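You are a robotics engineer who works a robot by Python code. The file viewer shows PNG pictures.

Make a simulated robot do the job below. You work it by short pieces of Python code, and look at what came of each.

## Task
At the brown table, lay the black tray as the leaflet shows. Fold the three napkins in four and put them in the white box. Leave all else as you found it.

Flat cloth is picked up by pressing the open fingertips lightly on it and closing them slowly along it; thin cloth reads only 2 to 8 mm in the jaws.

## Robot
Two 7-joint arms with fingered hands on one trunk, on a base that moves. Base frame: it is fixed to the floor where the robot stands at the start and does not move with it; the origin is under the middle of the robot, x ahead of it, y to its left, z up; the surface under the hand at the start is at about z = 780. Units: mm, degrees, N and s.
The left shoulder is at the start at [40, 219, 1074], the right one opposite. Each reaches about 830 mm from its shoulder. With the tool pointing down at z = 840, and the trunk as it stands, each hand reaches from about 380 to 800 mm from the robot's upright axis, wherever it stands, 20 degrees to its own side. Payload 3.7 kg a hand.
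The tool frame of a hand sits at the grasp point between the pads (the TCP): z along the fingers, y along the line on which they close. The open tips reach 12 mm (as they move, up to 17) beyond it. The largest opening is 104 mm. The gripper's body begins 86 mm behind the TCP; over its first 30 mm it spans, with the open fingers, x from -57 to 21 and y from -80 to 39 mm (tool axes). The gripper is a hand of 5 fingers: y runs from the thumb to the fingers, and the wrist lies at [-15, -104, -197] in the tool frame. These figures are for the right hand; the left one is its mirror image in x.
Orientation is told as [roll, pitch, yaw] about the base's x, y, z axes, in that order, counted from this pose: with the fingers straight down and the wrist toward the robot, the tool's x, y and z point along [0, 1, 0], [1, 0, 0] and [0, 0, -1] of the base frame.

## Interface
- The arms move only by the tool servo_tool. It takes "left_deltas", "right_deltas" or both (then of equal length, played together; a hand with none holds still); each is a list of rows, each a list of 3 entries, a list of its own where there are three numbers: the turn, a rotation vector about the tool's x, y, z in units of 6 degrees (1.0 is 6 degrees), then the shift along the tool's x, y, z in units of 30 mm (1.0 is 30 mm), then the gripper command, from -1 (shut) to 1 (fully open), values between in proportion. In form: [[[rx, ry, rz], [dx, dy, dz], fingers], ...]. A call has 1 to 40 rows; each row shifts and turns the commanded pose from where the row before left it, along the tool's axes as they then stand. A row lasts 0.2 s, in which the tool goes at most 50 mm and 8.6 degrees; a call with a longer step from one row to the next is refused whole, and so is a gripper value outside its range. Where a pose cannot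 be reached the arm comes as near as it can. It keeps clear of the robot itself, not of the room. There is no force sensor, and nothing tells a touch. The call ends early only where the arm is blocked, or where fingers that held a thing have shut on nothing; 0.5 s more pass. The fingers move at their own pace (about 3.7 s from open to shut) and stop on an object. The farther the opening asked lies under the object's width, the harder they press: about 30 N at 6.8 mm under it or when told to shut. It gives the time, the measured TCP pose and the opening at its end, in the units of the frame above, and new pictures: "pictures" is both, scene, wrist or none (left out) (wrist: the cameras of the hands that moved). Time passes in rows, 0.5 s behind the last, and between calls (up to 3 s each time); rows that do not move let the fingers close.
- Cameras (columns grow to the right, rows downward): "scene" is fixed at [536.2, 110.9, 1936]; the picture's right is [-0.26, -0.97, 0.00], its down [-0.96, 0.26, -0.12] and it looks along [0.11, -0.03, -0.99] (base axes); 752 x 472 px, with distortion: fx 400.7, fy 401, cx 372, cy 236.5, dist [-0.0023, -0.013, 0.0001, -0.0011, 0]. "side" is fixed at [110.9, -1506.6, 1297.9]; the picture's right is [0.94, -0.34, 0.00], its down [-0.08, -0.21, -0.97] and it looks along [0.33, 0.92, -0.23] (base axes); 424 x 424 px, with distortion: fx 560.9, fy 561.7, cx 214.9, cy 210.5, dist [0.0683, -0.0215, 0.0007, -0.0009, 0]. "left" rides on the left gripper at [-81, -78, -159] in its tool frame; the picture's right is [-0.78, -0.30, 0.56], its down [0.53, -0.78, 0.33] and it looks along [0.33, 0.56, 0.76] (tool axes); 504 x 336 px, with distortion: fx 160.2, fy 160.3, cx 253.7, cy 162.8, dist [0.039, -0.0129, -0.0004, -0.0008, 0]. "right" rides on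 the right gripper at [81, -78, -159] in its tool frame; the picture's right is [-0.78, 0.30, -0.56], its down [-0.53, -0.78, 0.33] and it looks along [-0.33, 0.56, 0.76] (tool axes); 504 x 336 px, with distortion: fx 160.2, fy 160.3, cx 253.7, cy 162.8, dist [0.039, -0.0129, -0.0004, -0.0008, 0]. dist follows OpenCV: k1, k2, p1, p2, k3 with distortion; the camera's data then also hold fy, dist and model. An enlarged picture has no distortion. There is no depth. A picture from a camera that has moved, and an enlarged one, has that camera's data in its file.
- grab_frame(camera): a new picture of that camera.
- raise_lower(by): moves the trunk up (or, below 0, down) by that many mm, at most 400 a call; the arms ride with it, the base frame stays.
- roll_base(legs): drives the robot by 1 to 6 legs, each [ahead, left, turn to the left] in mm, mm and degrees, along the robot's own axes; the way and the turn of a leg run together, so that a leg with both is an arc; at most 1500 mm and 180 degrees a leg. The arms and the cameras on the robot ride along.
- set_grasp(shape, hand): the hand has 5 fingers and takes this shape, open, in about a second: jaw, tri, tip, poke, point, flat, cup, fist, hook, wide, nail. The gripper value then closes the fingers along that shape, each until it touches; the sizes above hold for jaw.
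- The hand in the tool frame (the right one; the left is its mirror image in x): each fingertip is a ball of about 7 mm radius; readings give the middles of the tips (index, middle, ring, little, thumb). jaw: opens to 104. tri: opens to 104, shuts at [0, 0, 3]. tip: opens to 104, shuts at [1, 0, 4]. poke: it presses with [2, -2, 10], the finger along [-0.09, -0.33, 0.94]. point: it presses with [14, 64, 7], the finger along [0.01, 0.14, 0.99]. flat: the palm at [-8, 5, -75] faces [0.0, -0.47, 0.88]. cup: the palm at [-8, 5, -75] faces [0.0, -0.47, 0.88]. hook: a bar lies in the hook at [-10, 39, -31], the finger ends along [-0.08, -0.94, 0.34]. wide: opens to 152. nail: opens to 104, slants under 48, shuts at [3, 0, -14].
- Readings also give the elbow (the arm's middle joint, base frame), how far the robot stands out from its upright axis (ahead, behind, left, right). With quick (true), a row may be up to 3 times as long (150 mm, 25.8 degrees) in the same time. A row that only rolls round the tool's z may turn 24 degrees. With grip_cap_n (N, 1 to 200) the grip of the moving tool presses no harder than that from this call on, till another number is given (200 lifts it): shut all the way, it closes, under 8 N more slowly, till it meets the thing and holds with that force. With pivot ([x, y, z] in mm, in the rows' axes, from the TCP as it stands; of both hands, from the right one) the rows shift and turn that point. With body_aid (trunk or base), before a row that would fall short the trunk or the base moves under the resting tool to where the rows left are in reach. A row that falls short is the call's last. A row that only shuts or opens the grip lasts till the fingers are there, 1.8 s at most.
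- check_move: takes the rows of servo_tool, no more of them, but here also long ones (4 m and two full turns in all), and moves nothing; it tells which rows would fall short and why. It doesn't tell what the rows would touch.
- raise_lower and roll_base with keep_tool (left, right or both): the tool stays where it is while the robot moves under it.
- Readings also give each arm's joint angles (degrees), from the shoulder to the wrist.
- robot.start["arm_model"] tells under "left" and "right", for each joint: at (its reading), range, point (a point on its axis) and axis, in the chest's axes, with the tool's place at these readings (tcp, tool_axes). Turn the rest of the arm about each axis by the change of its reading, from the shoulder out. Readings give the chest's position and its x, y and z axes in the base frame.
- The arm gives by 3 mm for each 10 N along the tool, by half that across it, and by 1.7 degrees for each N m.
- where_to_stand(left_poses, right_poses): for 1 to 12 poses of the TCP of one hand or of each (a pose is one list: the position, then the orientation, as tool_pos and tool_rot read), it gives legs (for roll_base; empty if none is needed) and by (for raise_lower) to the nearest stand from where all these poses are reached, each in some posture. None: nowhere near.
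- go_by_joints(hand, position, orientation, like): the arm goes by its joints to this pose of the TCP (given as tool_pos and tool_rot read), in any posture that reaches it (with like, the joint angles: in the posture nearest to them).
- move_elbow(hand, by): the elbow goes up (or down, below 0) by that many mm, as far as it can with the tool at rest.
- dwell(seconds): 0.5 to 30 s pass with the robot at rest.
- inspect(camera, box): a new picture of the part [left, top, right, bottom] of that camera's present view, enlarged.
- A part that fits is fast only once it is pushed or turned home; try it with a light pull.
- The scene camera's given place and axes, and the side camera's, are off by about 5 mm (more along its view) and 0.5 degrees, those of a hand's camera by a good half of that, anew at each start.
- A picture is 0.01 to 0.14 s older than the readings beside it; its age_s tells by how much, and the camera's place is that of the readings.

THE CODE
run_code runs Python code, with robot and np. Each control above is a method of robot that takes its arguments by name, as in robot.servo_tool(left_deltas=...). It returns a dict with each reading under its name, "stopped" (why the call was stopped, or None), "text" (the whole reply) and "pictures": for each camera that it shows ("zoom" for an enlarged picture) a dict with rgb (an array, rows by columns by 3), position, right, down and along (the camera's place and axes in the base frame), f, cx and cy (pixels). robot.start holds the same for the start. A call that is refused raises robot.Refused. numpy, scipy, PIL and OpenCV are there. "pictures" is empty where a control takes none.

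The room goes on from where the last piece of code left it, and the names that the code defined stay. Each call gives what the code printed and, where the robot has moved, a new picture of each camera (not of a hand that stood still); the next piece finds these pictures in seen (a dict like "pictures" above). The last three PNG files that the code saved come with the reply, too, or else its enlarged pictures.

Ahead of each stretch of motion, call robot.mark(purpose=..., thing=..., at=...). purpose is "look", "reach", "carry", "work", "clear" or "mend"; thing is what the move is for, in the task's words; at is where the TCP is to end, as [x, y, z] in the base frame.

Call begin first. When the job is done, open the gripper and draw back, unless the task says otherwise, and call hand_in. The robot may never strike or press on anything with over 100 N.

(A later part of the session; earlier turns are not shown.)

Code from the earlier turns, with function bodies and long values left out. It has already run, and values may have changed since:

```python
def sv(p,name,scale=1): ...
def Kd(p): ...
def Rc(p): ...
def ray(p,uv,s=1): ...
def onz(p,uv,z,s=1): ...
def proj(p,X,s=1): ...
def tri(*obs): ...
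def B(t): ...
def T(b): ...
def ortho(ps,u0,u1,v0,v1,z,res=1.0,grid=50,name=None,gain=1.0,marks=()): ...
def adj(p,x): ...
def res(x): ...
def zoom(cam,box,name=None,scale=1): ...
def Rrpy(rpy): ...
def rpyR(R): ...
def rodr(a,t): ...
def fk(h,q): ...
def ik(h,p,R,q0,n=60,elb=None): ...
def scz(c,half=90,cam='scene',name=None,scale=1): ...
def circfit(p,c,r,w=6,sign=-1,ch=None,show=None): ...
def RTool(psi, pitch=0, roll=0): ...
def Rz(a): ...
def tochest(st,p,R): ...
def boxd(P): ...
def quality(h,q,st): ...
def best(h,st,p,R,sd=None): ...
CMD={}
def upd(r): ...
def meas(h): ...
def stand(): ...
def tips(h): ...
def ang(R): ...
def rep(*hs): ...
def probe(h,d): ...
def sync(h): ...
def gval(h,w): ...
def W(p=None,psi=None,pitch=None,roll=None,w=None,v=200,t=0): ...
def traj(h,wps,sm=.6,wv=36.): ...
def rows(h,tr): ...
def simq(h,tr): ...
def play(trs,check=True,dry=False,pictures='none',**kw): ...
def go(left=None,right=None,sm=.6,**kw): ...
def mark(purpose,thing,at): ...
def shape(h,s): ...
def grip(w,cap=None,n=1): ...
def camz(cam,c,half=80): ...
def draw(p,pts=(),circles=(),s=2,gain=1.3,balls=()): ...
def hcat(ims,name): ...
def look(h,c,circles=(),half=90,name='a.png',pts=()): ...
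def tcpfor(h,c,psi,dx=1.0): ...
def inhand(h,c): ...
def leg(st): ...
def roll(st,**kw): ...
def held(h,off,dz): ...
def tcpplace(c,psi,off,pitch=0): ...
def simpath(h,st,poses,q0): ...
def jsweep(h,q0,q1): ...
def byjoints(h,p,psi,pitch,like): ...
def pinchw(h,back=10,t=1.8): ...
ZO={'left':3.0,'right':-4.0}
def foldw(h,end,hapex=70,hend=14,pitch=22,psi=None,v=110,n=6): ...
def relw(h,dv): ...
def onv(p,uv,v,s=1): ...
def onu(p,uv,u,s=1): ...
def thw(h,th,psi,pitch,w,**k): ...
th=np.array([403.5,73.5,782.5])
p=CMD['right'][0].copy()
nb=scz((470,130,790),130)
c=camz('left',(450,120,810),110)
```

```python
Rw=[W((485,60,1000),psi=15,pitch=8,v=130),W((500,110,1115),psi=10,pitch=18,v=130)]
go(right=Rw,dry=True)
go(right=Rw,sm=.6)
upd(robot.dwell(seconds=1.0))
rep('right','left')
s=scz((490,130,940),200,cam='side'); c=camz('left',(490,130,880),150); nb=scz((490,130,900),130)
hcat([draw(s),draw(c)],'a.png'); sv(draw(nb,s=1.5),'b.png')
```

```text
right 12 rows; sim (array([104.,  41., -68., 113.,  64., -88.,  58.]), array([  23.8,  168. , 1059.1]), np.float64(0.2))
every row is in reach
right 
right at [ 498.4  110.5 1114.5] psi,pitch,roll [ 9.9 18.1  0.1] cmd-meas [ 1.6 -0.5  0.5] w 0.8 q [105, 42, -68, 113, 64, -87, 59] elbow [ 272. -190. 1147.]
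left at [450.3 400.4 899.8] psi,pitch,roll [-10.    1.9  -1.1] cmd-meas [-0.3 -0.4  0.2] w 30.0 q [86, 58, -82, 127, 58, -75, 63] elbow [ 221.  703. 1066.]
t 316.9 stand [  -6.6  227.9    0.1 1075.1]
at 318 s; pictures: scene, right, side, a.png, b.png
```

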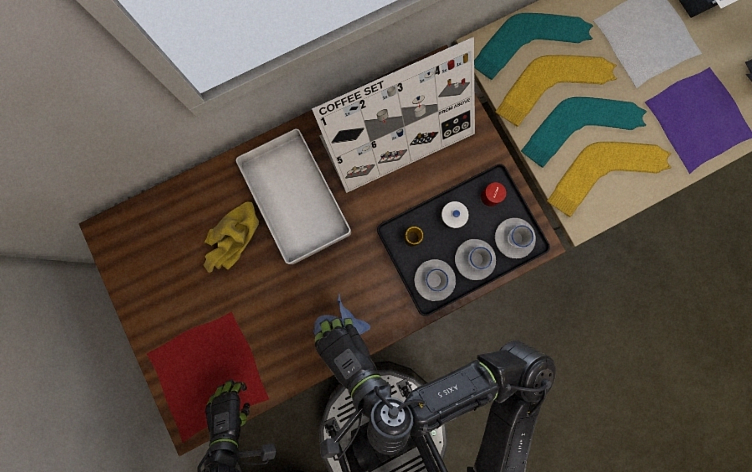

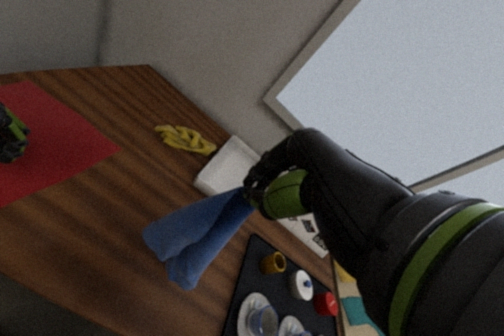

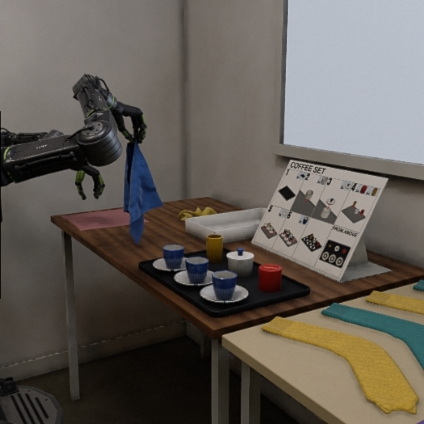

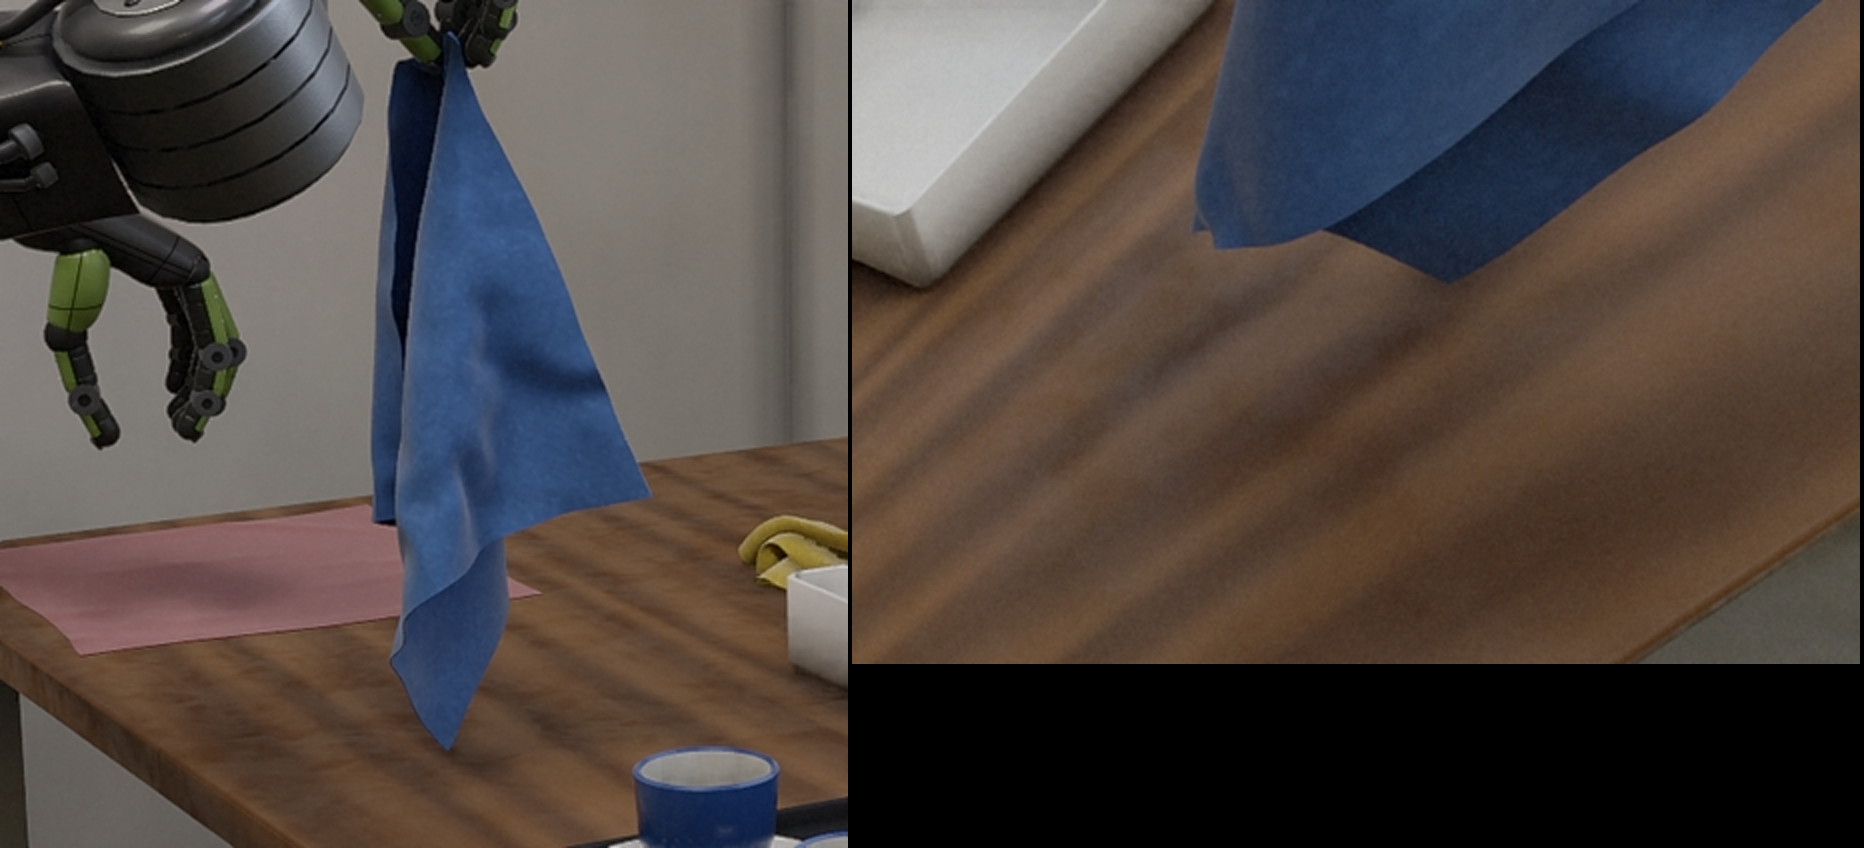

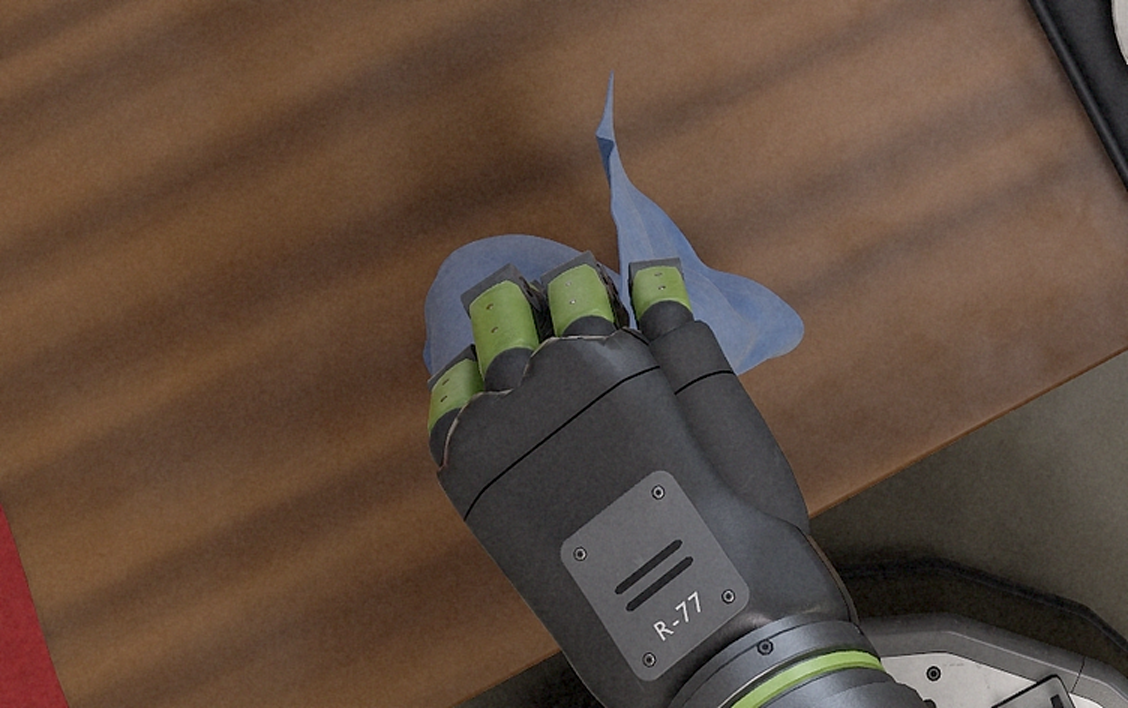

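```python
L=robot.grab_frame(camera='left')['pictures']['left']; Lz=zoom('left',[300,0,504,136])
Rz_=camz('right',(490,130,900),110)
hcat([draw(Lz),draw(Rz_)],'a.png')
X,e=tri((s,(650,496),2),(nb,(612,72),1.5)); print('far corner',T(X).round(1),e)
print('low',T(onz(s,(447,750),783,2)).round())
for uv in [(1215-852,248),(1448-852,283),(1195-852,232)]:
    for suv in [(375,521),(447,750),(650,496)]:
        X,e=tri((s,suv,2),(c,uv,2)); print(uv,suv,T(X).round(),e)
```

```text
far corner [574.6  66.6 907.6] [1.7, 1.7]
low [492. 118. 783.]
(363, 248) (375, 521) [495. 194. 885.] [6.5, 6.5]
(363, 248) (447, 750) [529. 141. 800.] [36.5, 36.5]
(363, 248) (650, 496) [579. 136. 861.] [42.4, 42.4]
(596, 283) (375, 521) [468. 168. 879.] [14.3, 14.3]
(596, 283) (447, 750) [492. 105. 791.] [7.0, 7.0]
(596, 283) (650, 496) [538. 108. 859.] [68.5, 68.5]
(343, 232) (375, 521) [498. 195. 887.] [9.9, 9.9]
(343, 232) (447, 750) [533. 144. 803.] [41.2, 41.2]
(343, 232) (650, 496) [584. 137. 863.] [37.9, 37.9]
at 321 s; pictures: none, as the robot has not moved
```

```python
Lz=zoom('left',[300,0,504,136]); sv(draw(Lz),'b.png')
Rz_=camz('right',(490,130,900),110); sv(draw(Rz_),'c.png')
s=scz((480,150,900),70,cam='side'); sv(draw(s),'a.png')
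```

```text
at 322 s; pictures: b.png, c.png, a.png
```

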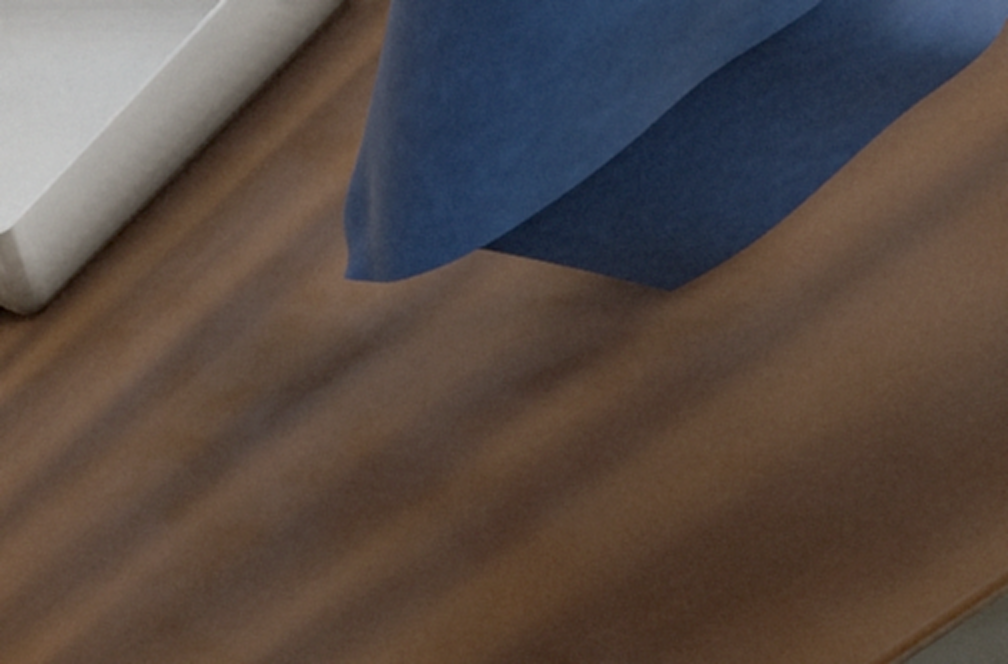

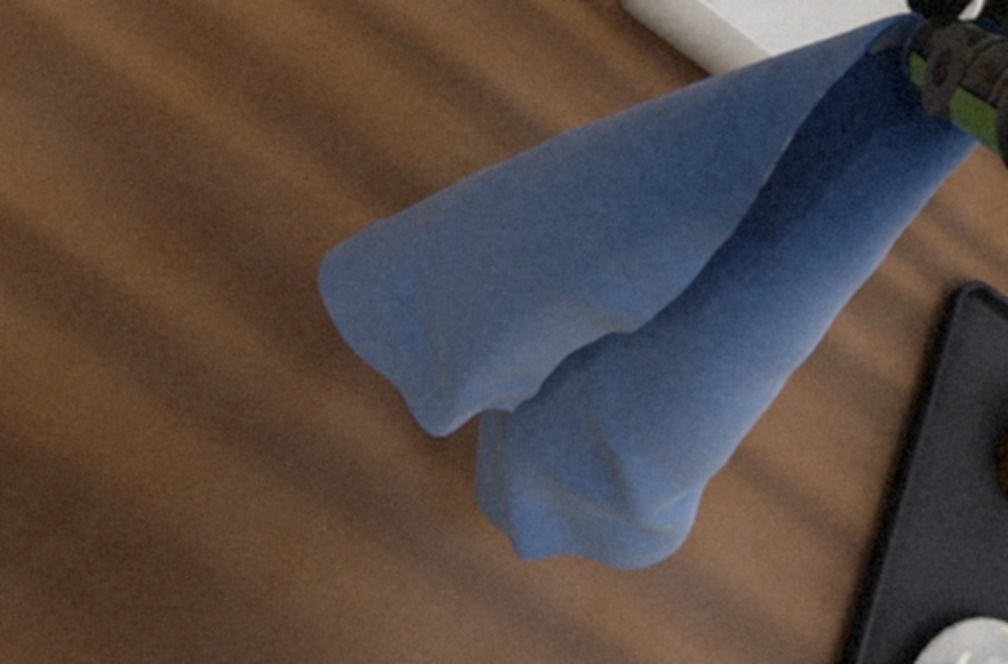

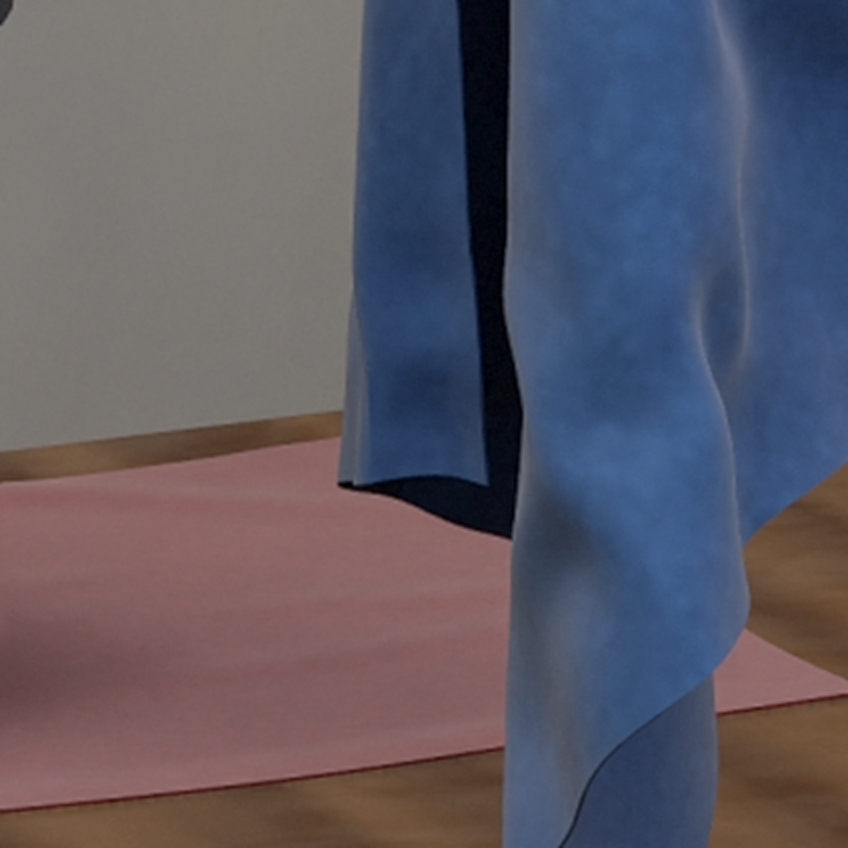

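```python
Rw=[W((440,165,1120),psi=78,pitch=12,t=2.6),W((440,165,1103),t=.6)]
Lw=[W(t=.8),W((545,345,930),psi=-50,pitch=5,roll=-30,w=44,t=2.2)]
go(left=Lw,right=Rw,dry=True)
go(left=Lw,right=Rw,sm=.8)
upd(robot.dwell(seconds=1.5))
rep('right','left')
s=scz((470,190,940),200,cam='side'); c=robot.grab_frame(camera='left')['pictures']['left']; nb=scz((480,200,900),130)
hcat([draw(s),draw(c)],'a.png'); sv(draw(nb,s=1.5),'b.png')
```

```text
left 19 rows; sim (array([ 80.,  38., -70.,  69., 119., -70., -17.]), array([  17.8,  160.4, 1037.6]), np.float64(0.1))
right 19 rows; sim (array([ 93.,  38., -56.,  96., 110., -78., -14.]), array([  28.5,  163.8, 1101.1]), np.float64(0.3))
every row is in reach
left 
right at [ 438.8  164.9 1102.8] psi,pitch,roll [77.7 12.3  0.2] cmd-meas [1.2 0.1 0.2] w 0.8 q [92, 38, -54, 97, 110, -78, -13] elbow [ 292. -176. 1099.]
left at [545.8 345.7 929.3] psi,pitch,roll [-49.9   4.8 -30. ] cmd-meas [-0.8 -0.7  0.7] w 43.5 q [80, 39, -69, 70, 118, -69, -16] elbow [ 291.  630. 1037.]
t 327.6 stand [  -6.6  227.9    0.1 1076.1]
at 328 s; pictures: scene, right, left, side, a.png, b.png
```

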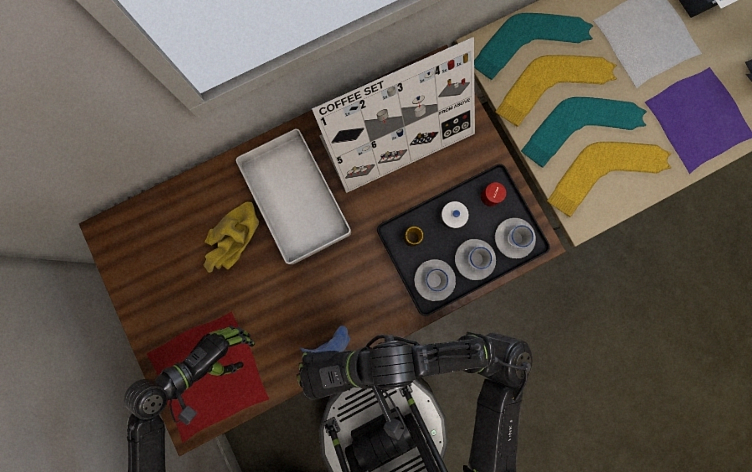

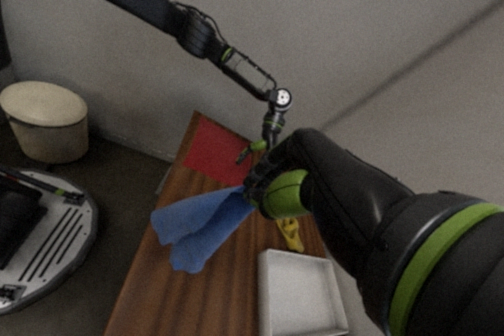

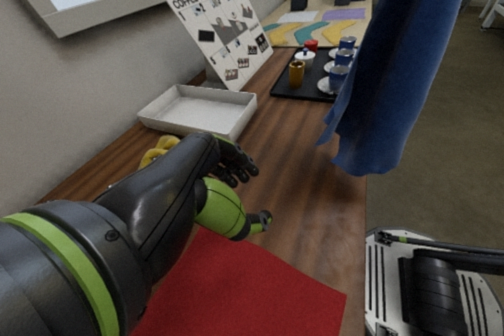

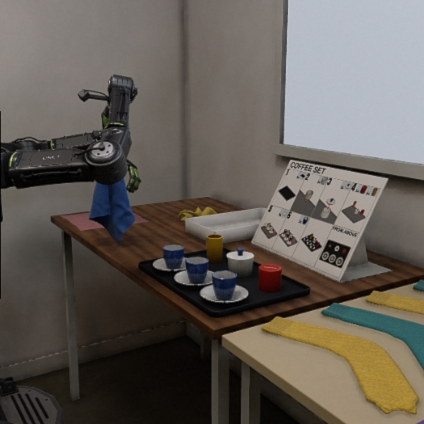

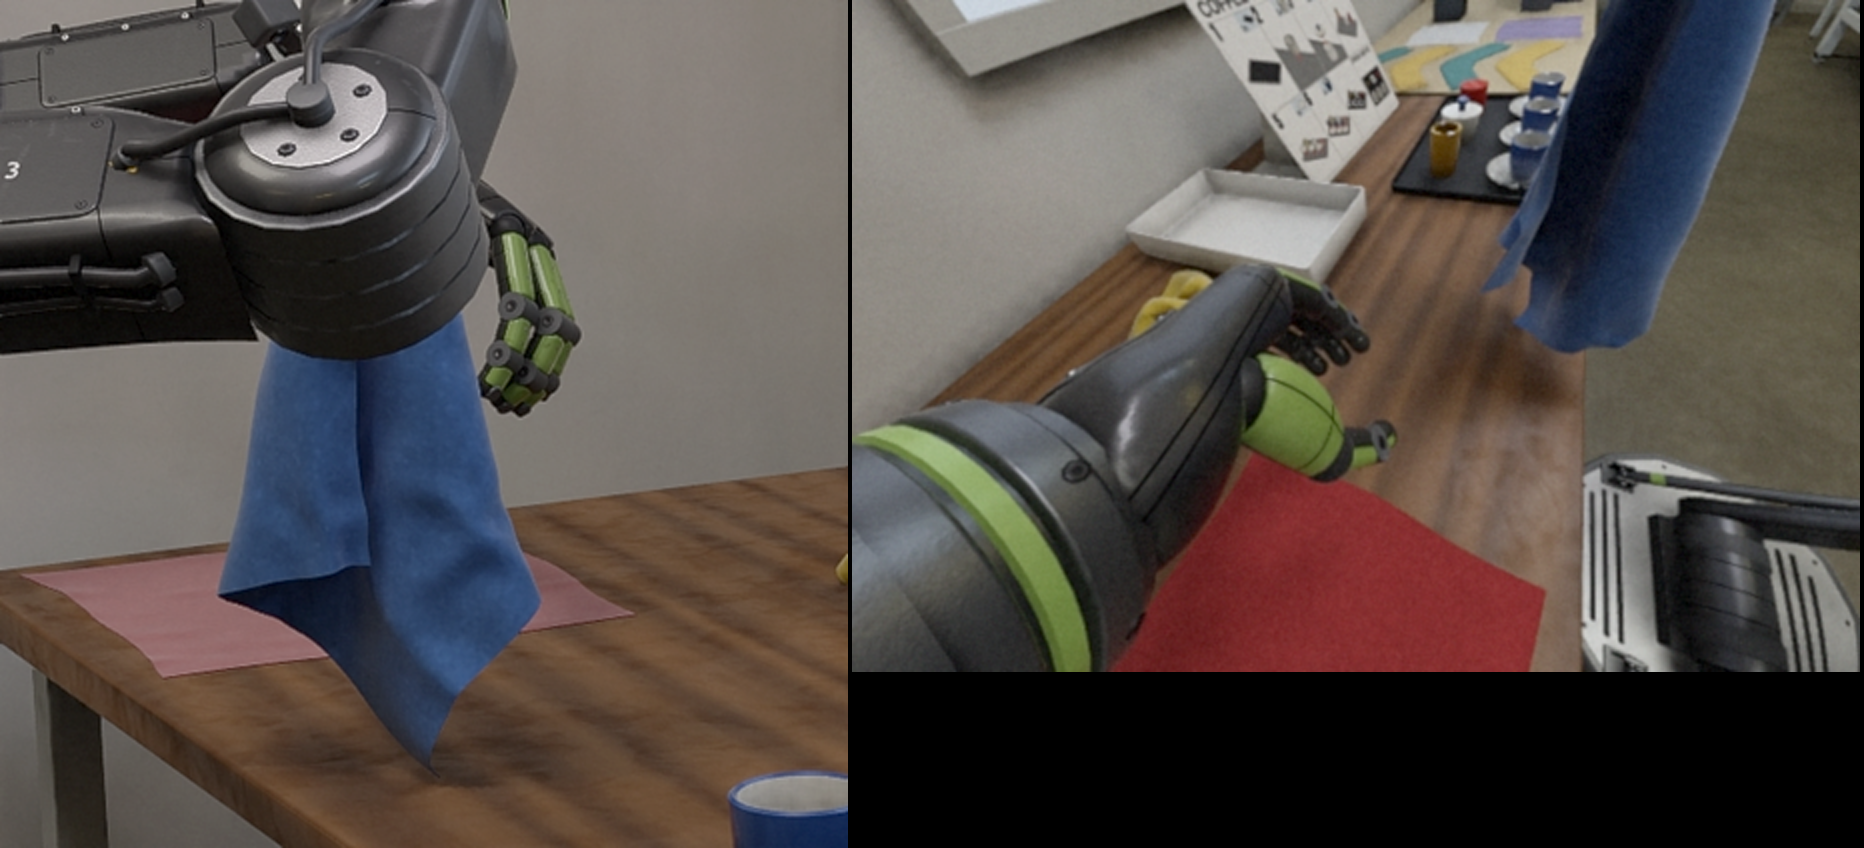

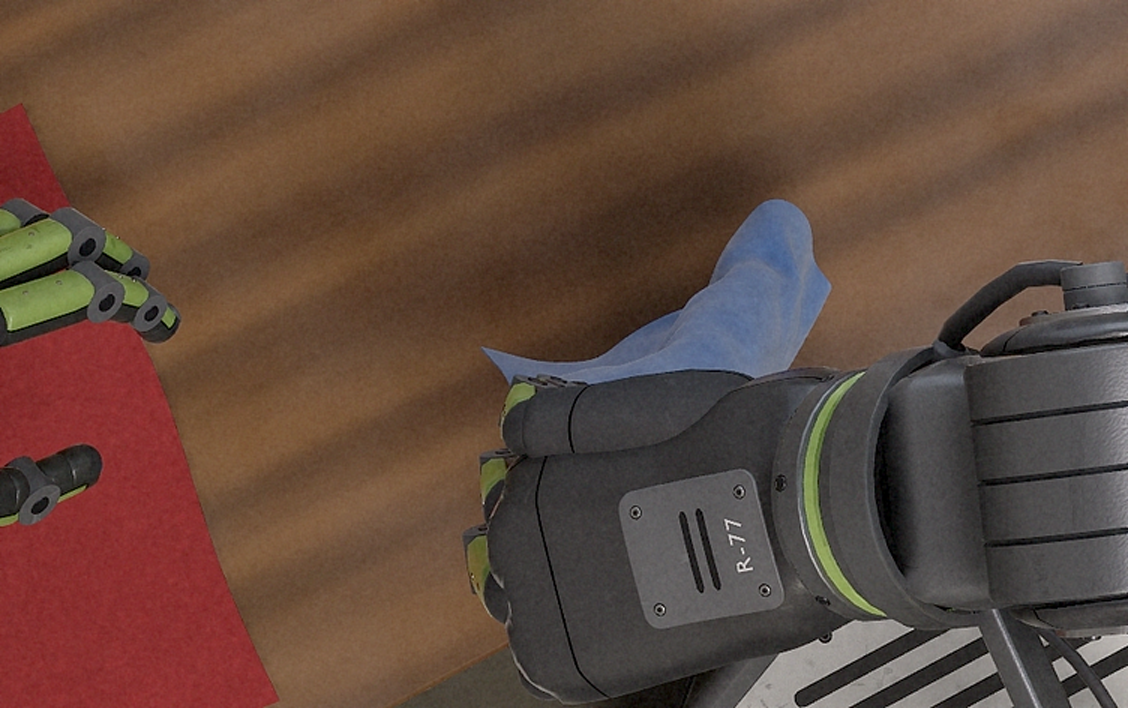

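```python
nb=scz((480,210,880),70); c=zoom('left',[290,80,440,190])
hcat([draw(nb,s=1.3),draw(c,s=1.8)],'a.png')
```

```text
at 328 s; pictures: a.png
```

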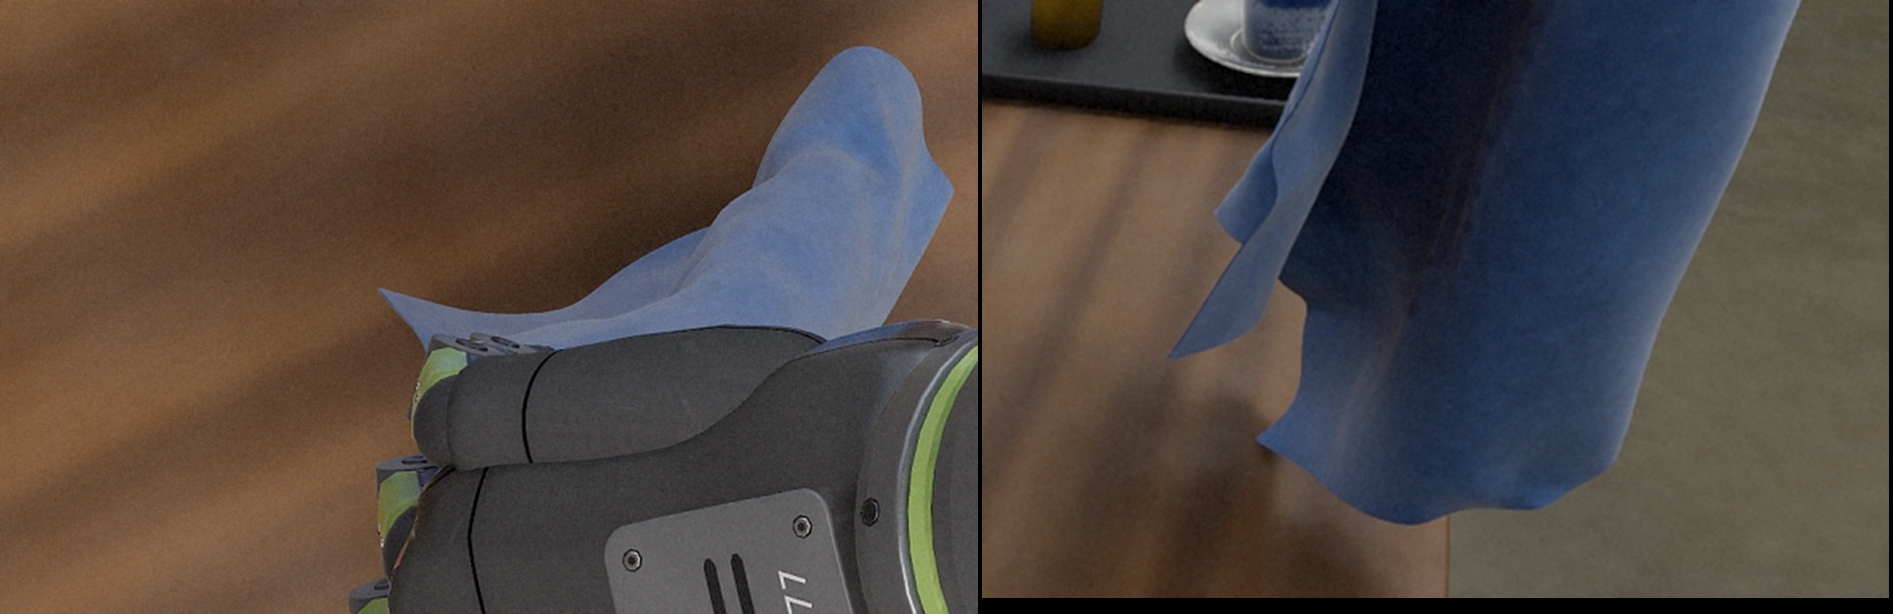

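```python
X,e=tri((nb,(379,289),1.3),(c,(1169-982,360),1.8)); K=T(X); print(K.round(1),e)
for uv,z in [((500,312),K[2]-8),((575,305),K[2]-15),((425,348),K[2]+45)]: print(T(onz(nb,uv,z,1.3)).round())
top=meas('right')[0] if isinstance(meas('right'),tuple) else meas('right'); print(top, np.linalg.norm(K-top[:3]))
```

```text
[496.3 225.3 903.9] [0.1, 0.1]
[479. 205. 896.]
[472. 191. 889.]
[483. 212. 949.]
[ 438.8  164.9 1102.8] 215.72003395503305
at 328 s; pictures: none, as the robot has not moved
```

```python
d=np.array([np.cos(np.radians(55)),np.sin(np.radians(55)),0])
Pp=K-17*d+[0,0,7.5]; Rl=RTool(-35,0,-52); tc=Pp-3.5*Rl[:,2]+[0,0,1.5]
Lw=[W(tc+55*d+[0,0,15],psi=-35,pitch=0,roll=-52,w=36,v=110),W(tc,w=30,v=55)]
go(left=Lw,dry=True)
mark('mend','blue napkin corner',tc)
go(left=Lw,sm=.5)
rep('left'); print(np.round(tips('left'),1))
c=camz('left',Pp,60); nb=scz(Pp,60)
hcat([draw(nb,s=1.2,balls=tips('left')),draw(c,balls=tips('left'))],'a.png')
```

```text
left 13 rows; sim (array([ 73.,  36., -74.,  87., 116., -46.,  17.]), array([  42.7,  155.5, 1004.8]), np.float64(0.3))
every row is in reach
left 
left at [488.6 213.3 914.1] psi,pitch,roll [-34.8   0.1 -52.1] cmd-meas [-0.5  0.4  0.9] w 32.1 q [73, 37, -74, 89, 115, -46, 18] elbow [ 291.  620. 1004.]
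t 330.4 stand [  -6.6  227.9    0.1 1076.6]
[[502.5 195.3 916.7]
 [508.9 203.6 903.1]
 [516.8 214.9 892.1]
 [529.5 228.1 887.2]
 [468.8 224.2 912.2]]
at 330 s; pictures: scene, left, side, a.png
```

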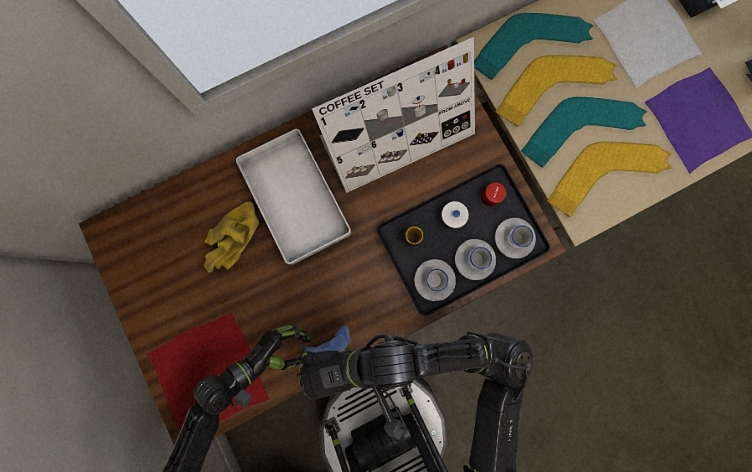

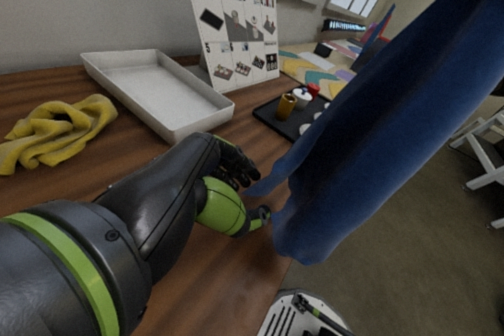

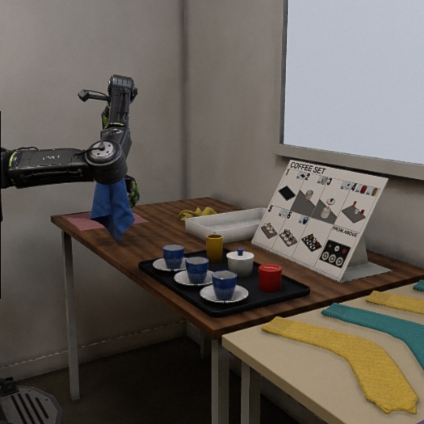

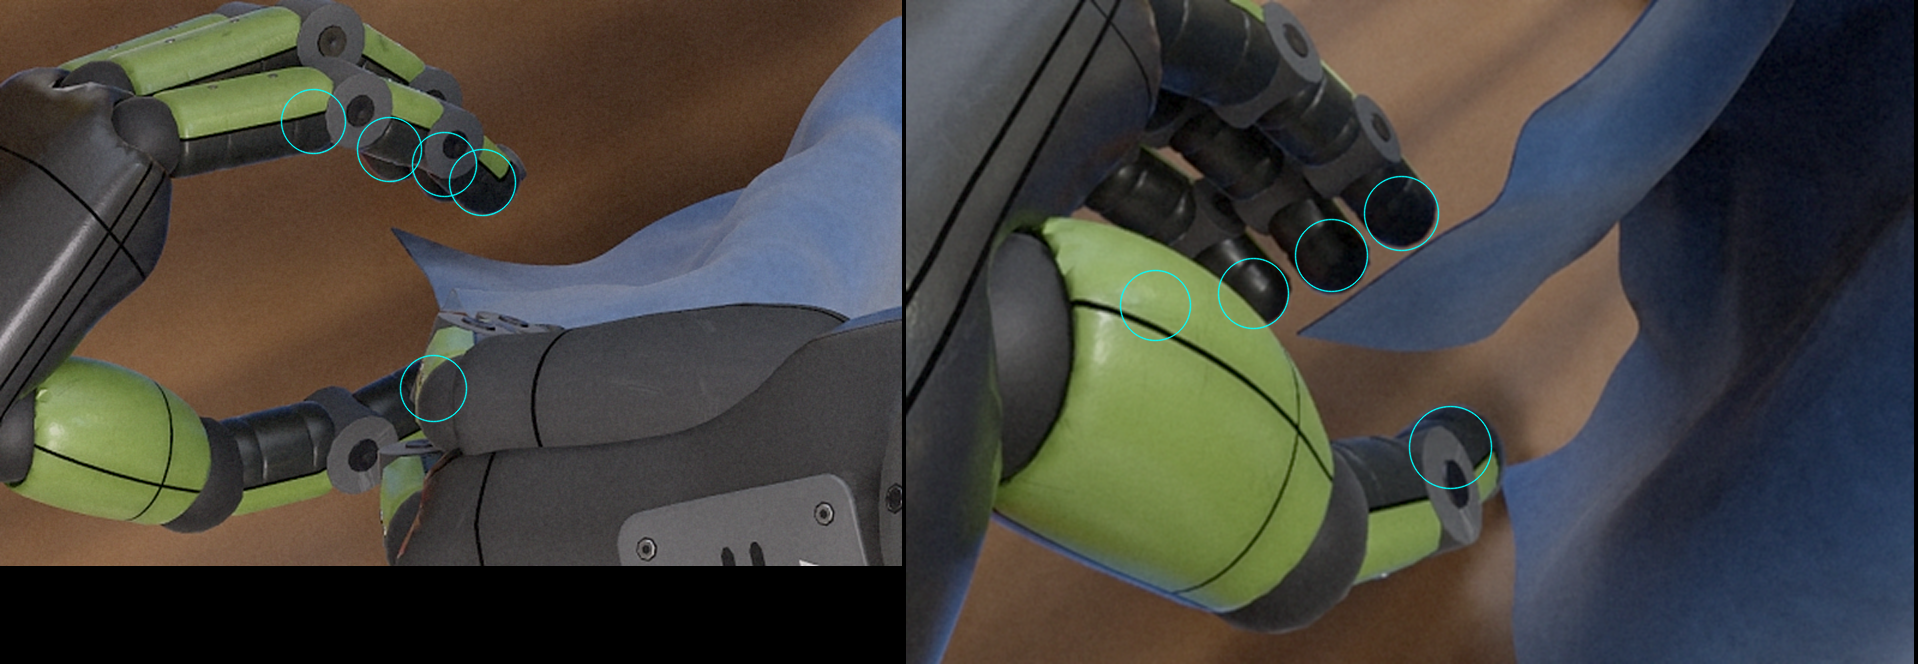

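```python
go(left=[W(w=0,t=1.4),W(t=.4)],sm=.2,grip_cap_n=14)
rep('left'); print(np.round(tips('left'),1))
c=camz('left',Pp,60); nb=scz(Pp,60)
hcat([draw(nb,s=1.2,balls=tips('left')),draw(c,balls=tips('left'))],'a.png')
def pair(c,a,d,z):  # a: direction from right to left hand
    e=np.array([np.cos(np.radians(a)),np.sin(np.radians(a))]); c=np.array(c,float)
    return np.r_[c+e*d/2,z+ZO['left']],np.r_[c-e*d/2,z+ZO['right']]
for a_,cc in [(40,(540,200)),(45,(540,200))]:
    l,r=pair(cc,a_,205,1050); print(l,r)
    go(left=[W((540,250,1000),psi=-45,roll=-25),W(l,psi=a_-90,roll=0,pitch=10)],right=[W(t=.5),W(r,psi=a_+50,pitch=5)],dry=True)
```

```text
left at [488.6 213.4 914.4] psi,pitch,roll [-34.8   0.1 -52.1] cmd-meas [-0.5  0.3  0.6] w 0.0 q [73, 37, -74, 89, 116, -46, 18] elbow [ 291.  619. 1004.]
t 335.1 stand [  -6.6  227.9    0.1 1076.6]
[[490.5 204.2 917.5]
 [493.6 216.3 904.1]
 [499.1 227.1 892.4]
 [510.7 241.9 887.6]
 [483.7 213.7 913.1]]
[ 618.5  265.9 1053. ] [ 461.5  134.1 1046. ]
left 11 rows; sim (array([100.,  23., -77.,  65.,  98., -62.,  -8.]), array([  46.4,  137.3, 1008.5]), np.float64(0.3))
right 11 rows; sim (array([ 88.,  36., -57.,  87., 112., -88., -33.]), array([  27.4,  161.7, 1079.9]), np.float64(0.2))
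every row is in reach
left 
[ 612.5  272.5 1053. ] [ 467.5  127.5 1046. ]
left 11 rows; sim (array([101.,  26., -79.,  71.,  94., -61.,   1.]), array([  48.2,  140.9, 1008.5]), np.float64(0.3))
right 11 rows; sim (array([ 88.,  34., -57.,  82., 114., -91., -40.]), array([  23.8,  159.4, 1080.4]), np.float64(0.1))
every row is in reach
left
at 335 s; pictures: scene, left, side, a.png
```

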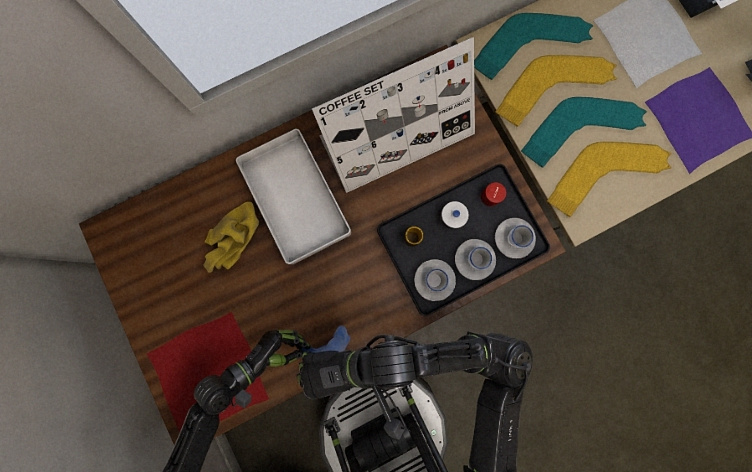

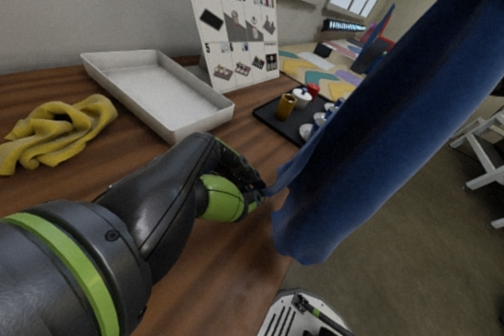

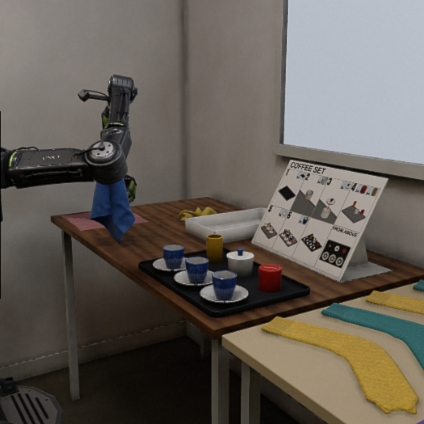

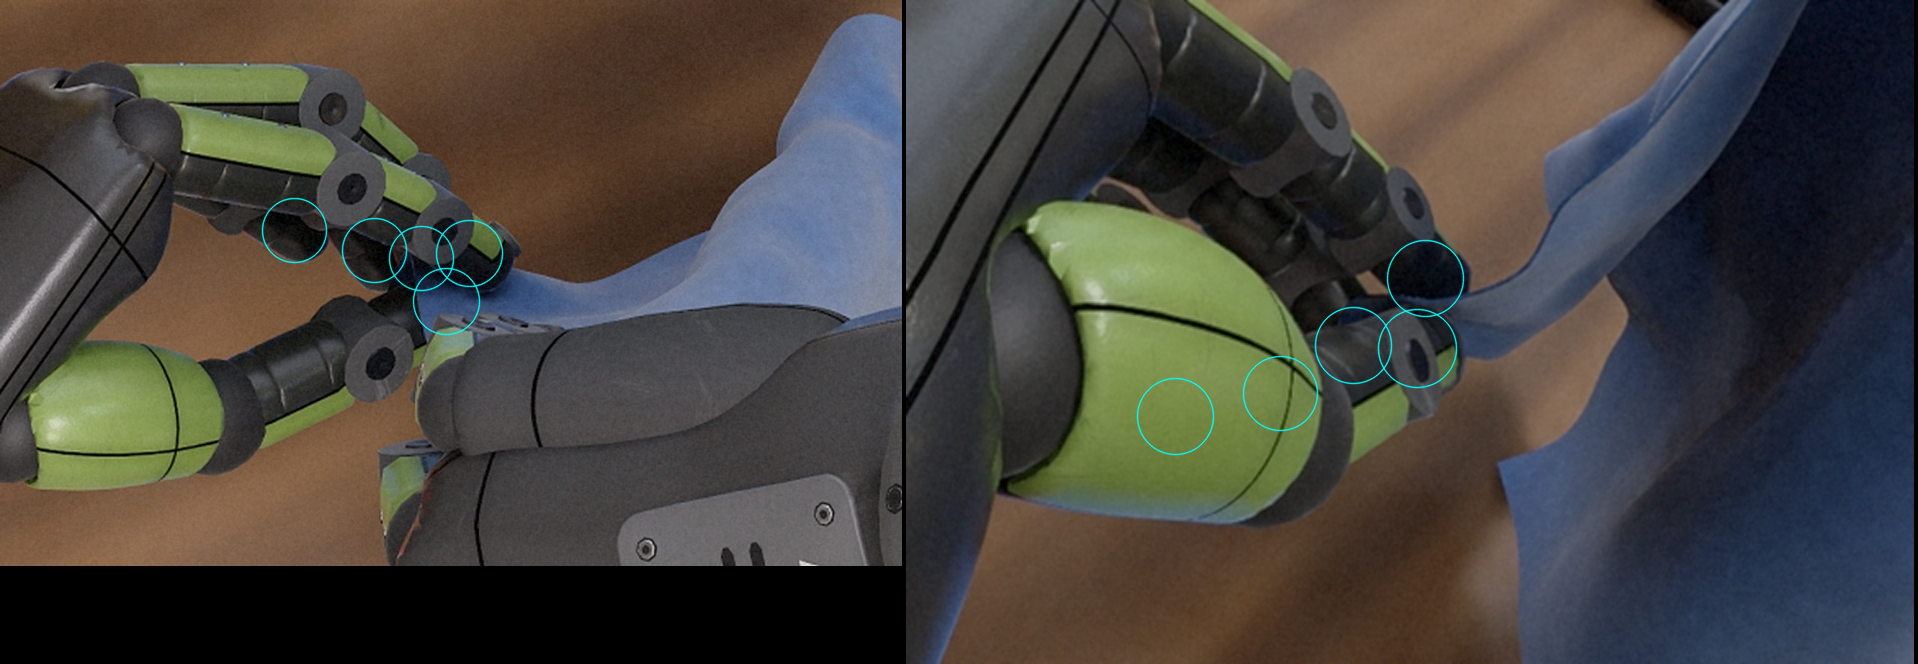

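```python
def uv(a): return np.array([np.cos(np.radians(a)),np.sin(np.radians(a))])
Cs=np.array([532,205.]); a_=40; f=uv(a_-90)
seq=[(Cs+65*f,1050),(Cs-65*f,905),(Cs+60*f,800)]
for st in [(-6.6,228,0,1076),(60,190,0,1076),(60,150,0,1076),(70,120,0,1076),(70,150,8,1076)]:
    print(st)
    Lp=[(*pair(c,a_,203,z)[0],-50,0) for c,z in seq]+[(*(Cs+48*uv(130)),795,10,2)]
    Rp=[(*pair(c,a_,203,z)[1],85,0) for c,z in seq]+[(*(Cs-48*uv(130)),788,70,2)]
    for o in simpath('left',st,Lp,[100,23,-77,65,98,-62,-8]): print('  L',o)
    for o in simpath('right',st,Rp,[88,36,-57,87,112,-88,-33]): print('  R',o)
```

```text
(-6.6, 228, 0, 1076)
  L ([105, -1, -79, 24, 101, -74, -23], [22, 97, 1161], 0.3)
  L ([90, 35, -85, 83, 91, -58, -2], [57, 157, 1080], 0.1)
  L ([81, 8, -86, 44, 92, -50, -18], [31, 114, 1027], 0.1)
  L ([85, 17, -100, 100, 44, -84, 100], [31, 129, 1044], 0.2)
  R ([91, 36, -59, 78, 109, -93, -36], [22, 162, 1093], 0.0)
  R ([75, 37, -67, 107, 94, -71, -18], [37, 161, 1016], 0.0)
  R ([65, 41, -67, 86, 98, -68, -49], [47, 166, 978], 0.0)
  R ([68, 27, -70, 72, 89, -59, -34], [50, 142, 974], 0.0)
(60, 190, 0, 1076)
  L ([104, 20, -80, 65, 98, -72, -3], [43, 131, 1155], 0.1)
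  L ([90, 49, -85, 102, 89, -58, 4], [42, 176, 1081], 0.0)
  L ([81, 25, -90, 75, 83, -47, 0], [48, 140, 1031], 0.0)
  L ([77, 26, -94, 118, 37, -95, 102], [20, 141, 1010], 0.3)
  R ([90, 39, -58, 96, 110, -88, -22], [27, 166, 1088], 0.0)
  R ([77, 34, -71, 120, 87, -69, -2], [24, 157, 1020], 0.0)
  R ([65, 45, -72, 104, 92, -62, -34], [40, 172, 979], 0.0)
  R ([67, 30, -74, 90, 80, -56, -16], [53, 148, 969], 0.0)
(60, 150, 0, 1076)
  L ([104, 26, -80, 67, 99, -73, -6], [42, 140, 1150], 0.0)
  L ([89, 54, -84, 102, 92, -59, -3], [42, 183, 1076], 0.0)
  L ([80, 31, -88, 77, 85, -48, -5], [54, 149, 1029], 0.0)
  L ([75, 34, -93, 122, 36, -93, 99], [22, 153, 1008], 0.1)
  R ([92, 34, -60, 96, 108, -85, -18], [30, 158, 1094], 0.1)
  R ([79, 27, -73, 116, 84, -68, 2], [28, 147, 1025], 0.0)
  R ([67, 39, -75, 103, 89, -60, -28], [41, 163, 980], 0.0)
  R ([69, 25, -77, 88, 78, -55, -12], [48, 139, 973], 0.0)
(70, 120, 0, 1076)
  L ([103, 31, -79, 72, 100, -74, -7], [41, 148, 1146], 0.1)
  L ([88, 59, -82, 103, 95, -59, -7], [41, 189, 1074], 0.0)
  L ([79, 36, -88, 81, 86, -48, -6], [59, 156, 1029], 0.0)
  L ([74, 40, -91, 127, 34, -92, 97], [17, 162, 1006], 0.1)
  R ([92, 30, -62, 97, 106, -84, -14], [31, 153, 1098], 0.0)
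  R ([80, 22, -76, 115, 82, -67, 7], [29, 139, 1031], 0.0)
  R ([68, 36, -78, 104, 87, -59, -23], [40, 157, 982], 0.0)
  R ([70, 21, -79, 88, 76, -54, -7], [44, 133, 975], 0.0)
(70, 150, 8, 1076)
  L ([103, 14, -79, 60, 101, -72, -10], [37, 121, 1154], 0.1)
  L ([89, 43, -84, 96, 93, -59, -5], [48, 168, 1076], 0.0)
  L ([80, 19, -88, 70, 87, -49, -10], [42, 131, 1025], 0.0)
  L ([77, 25, -95, 118, 37, -91, 96], [24, 139, 1012], 0.1)
  R ([90, 46, -58, 105, 108, -85, -12], [30, 176, 1088], 0.0)
  R ([77, 37, -72, 125, 82, -68, 10], [19, 143, 1024], 0.0)
  R ([64, 52, -74, 113, 87, -57, -23], [31, 182, 989], 0.0)
  R ([66, 37, -75, 99, 74, -54, -4], [45, 159, 973], 0.0)
at 335 s; pictures: none, as the robot has not moved
```

```python
r0=CMD['right'][0].copy(); l0=CMD['left'][0].copy(); rel=(l0-[0,0,3])-(r0+[0,0,4])
el0=np.degrees(np.arcsin(rel[2]/np.linalg.norm(rel))); az0=np.degrees(np.arctan2(rel[1],rel[0])); print(np.linalg.norm(rel),el0,az0)
r1=np.array([431,168,1056.]); Lw=[];Rw=[]
for k in np.linspace(0,1,6)[1:]:
    r=r0+(r1-r0)*k**1.5; el=np.radians(el0*(1-k)); az=az0+(40-az0)*k; rad=203-6*k
    l=r+[0,0,7]+rad*np.r_[np.cos(el)*uv(az),np.sin(el)]
    Lw.append(W(l,-35-15*k,5*k,-52+57*k,t=.55,v=1e3)); Rw.append(W(r,78+7*k,12-8*k,0,t=.55,v=1e3))
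go(left=Lw,right=Rw,dry=True)
mark('mend','blue napkin, spread',Lw[-1]['p'])
go(left=Lw,right=Rw,sm=.5)
upd(robot.dwell(seconds=.5))
rep('left','right')
s=scz((510,230,940),200,cam='side'); nb=scz((510,230,1000),170)
hcat([draw(s),draw(nb,s=1.3)],'a.png')
```

```text
206.64214163296697 -70.67157177130477 45.30606378502513
left 17 rows; sim (array([104.,  29., -79.,  76.,  94., -67.,  -2.]), array([  47.5,  145. , 1006.2]), np.float64(0.3))
right 17 rows; sim (array([ 91.,  35., -59.,  96., 109., -83., -19.]), array([  31.8,  160.6, 1090.4]), np.float64(0.1))
every row is in reach
left 
left at [ 582.1  295.  1062.1] psi,pitch,roll [-49.8   4.9   4.8] cmd-meas [-0.2 -0.3  0.9] w 0.0 q [104, 30, -80, 78, 94, -68, 0] elbow [ 310.  587. 1151.]
right at [ 429.9  168.  1055.8] psi,pitch,roll [84.8  3.9  0.2] cmd-meas [ 1.1 -0.   0.2] w 0.8 q [90, 35, -58, 97, 109, -83, -18] elbow [ 302. -161. 1090.]
t 339.7 stand [  -6.6  227.9    0.1 1076.6]
at 340 s; pictures: scene, right, left, side, a.png
```

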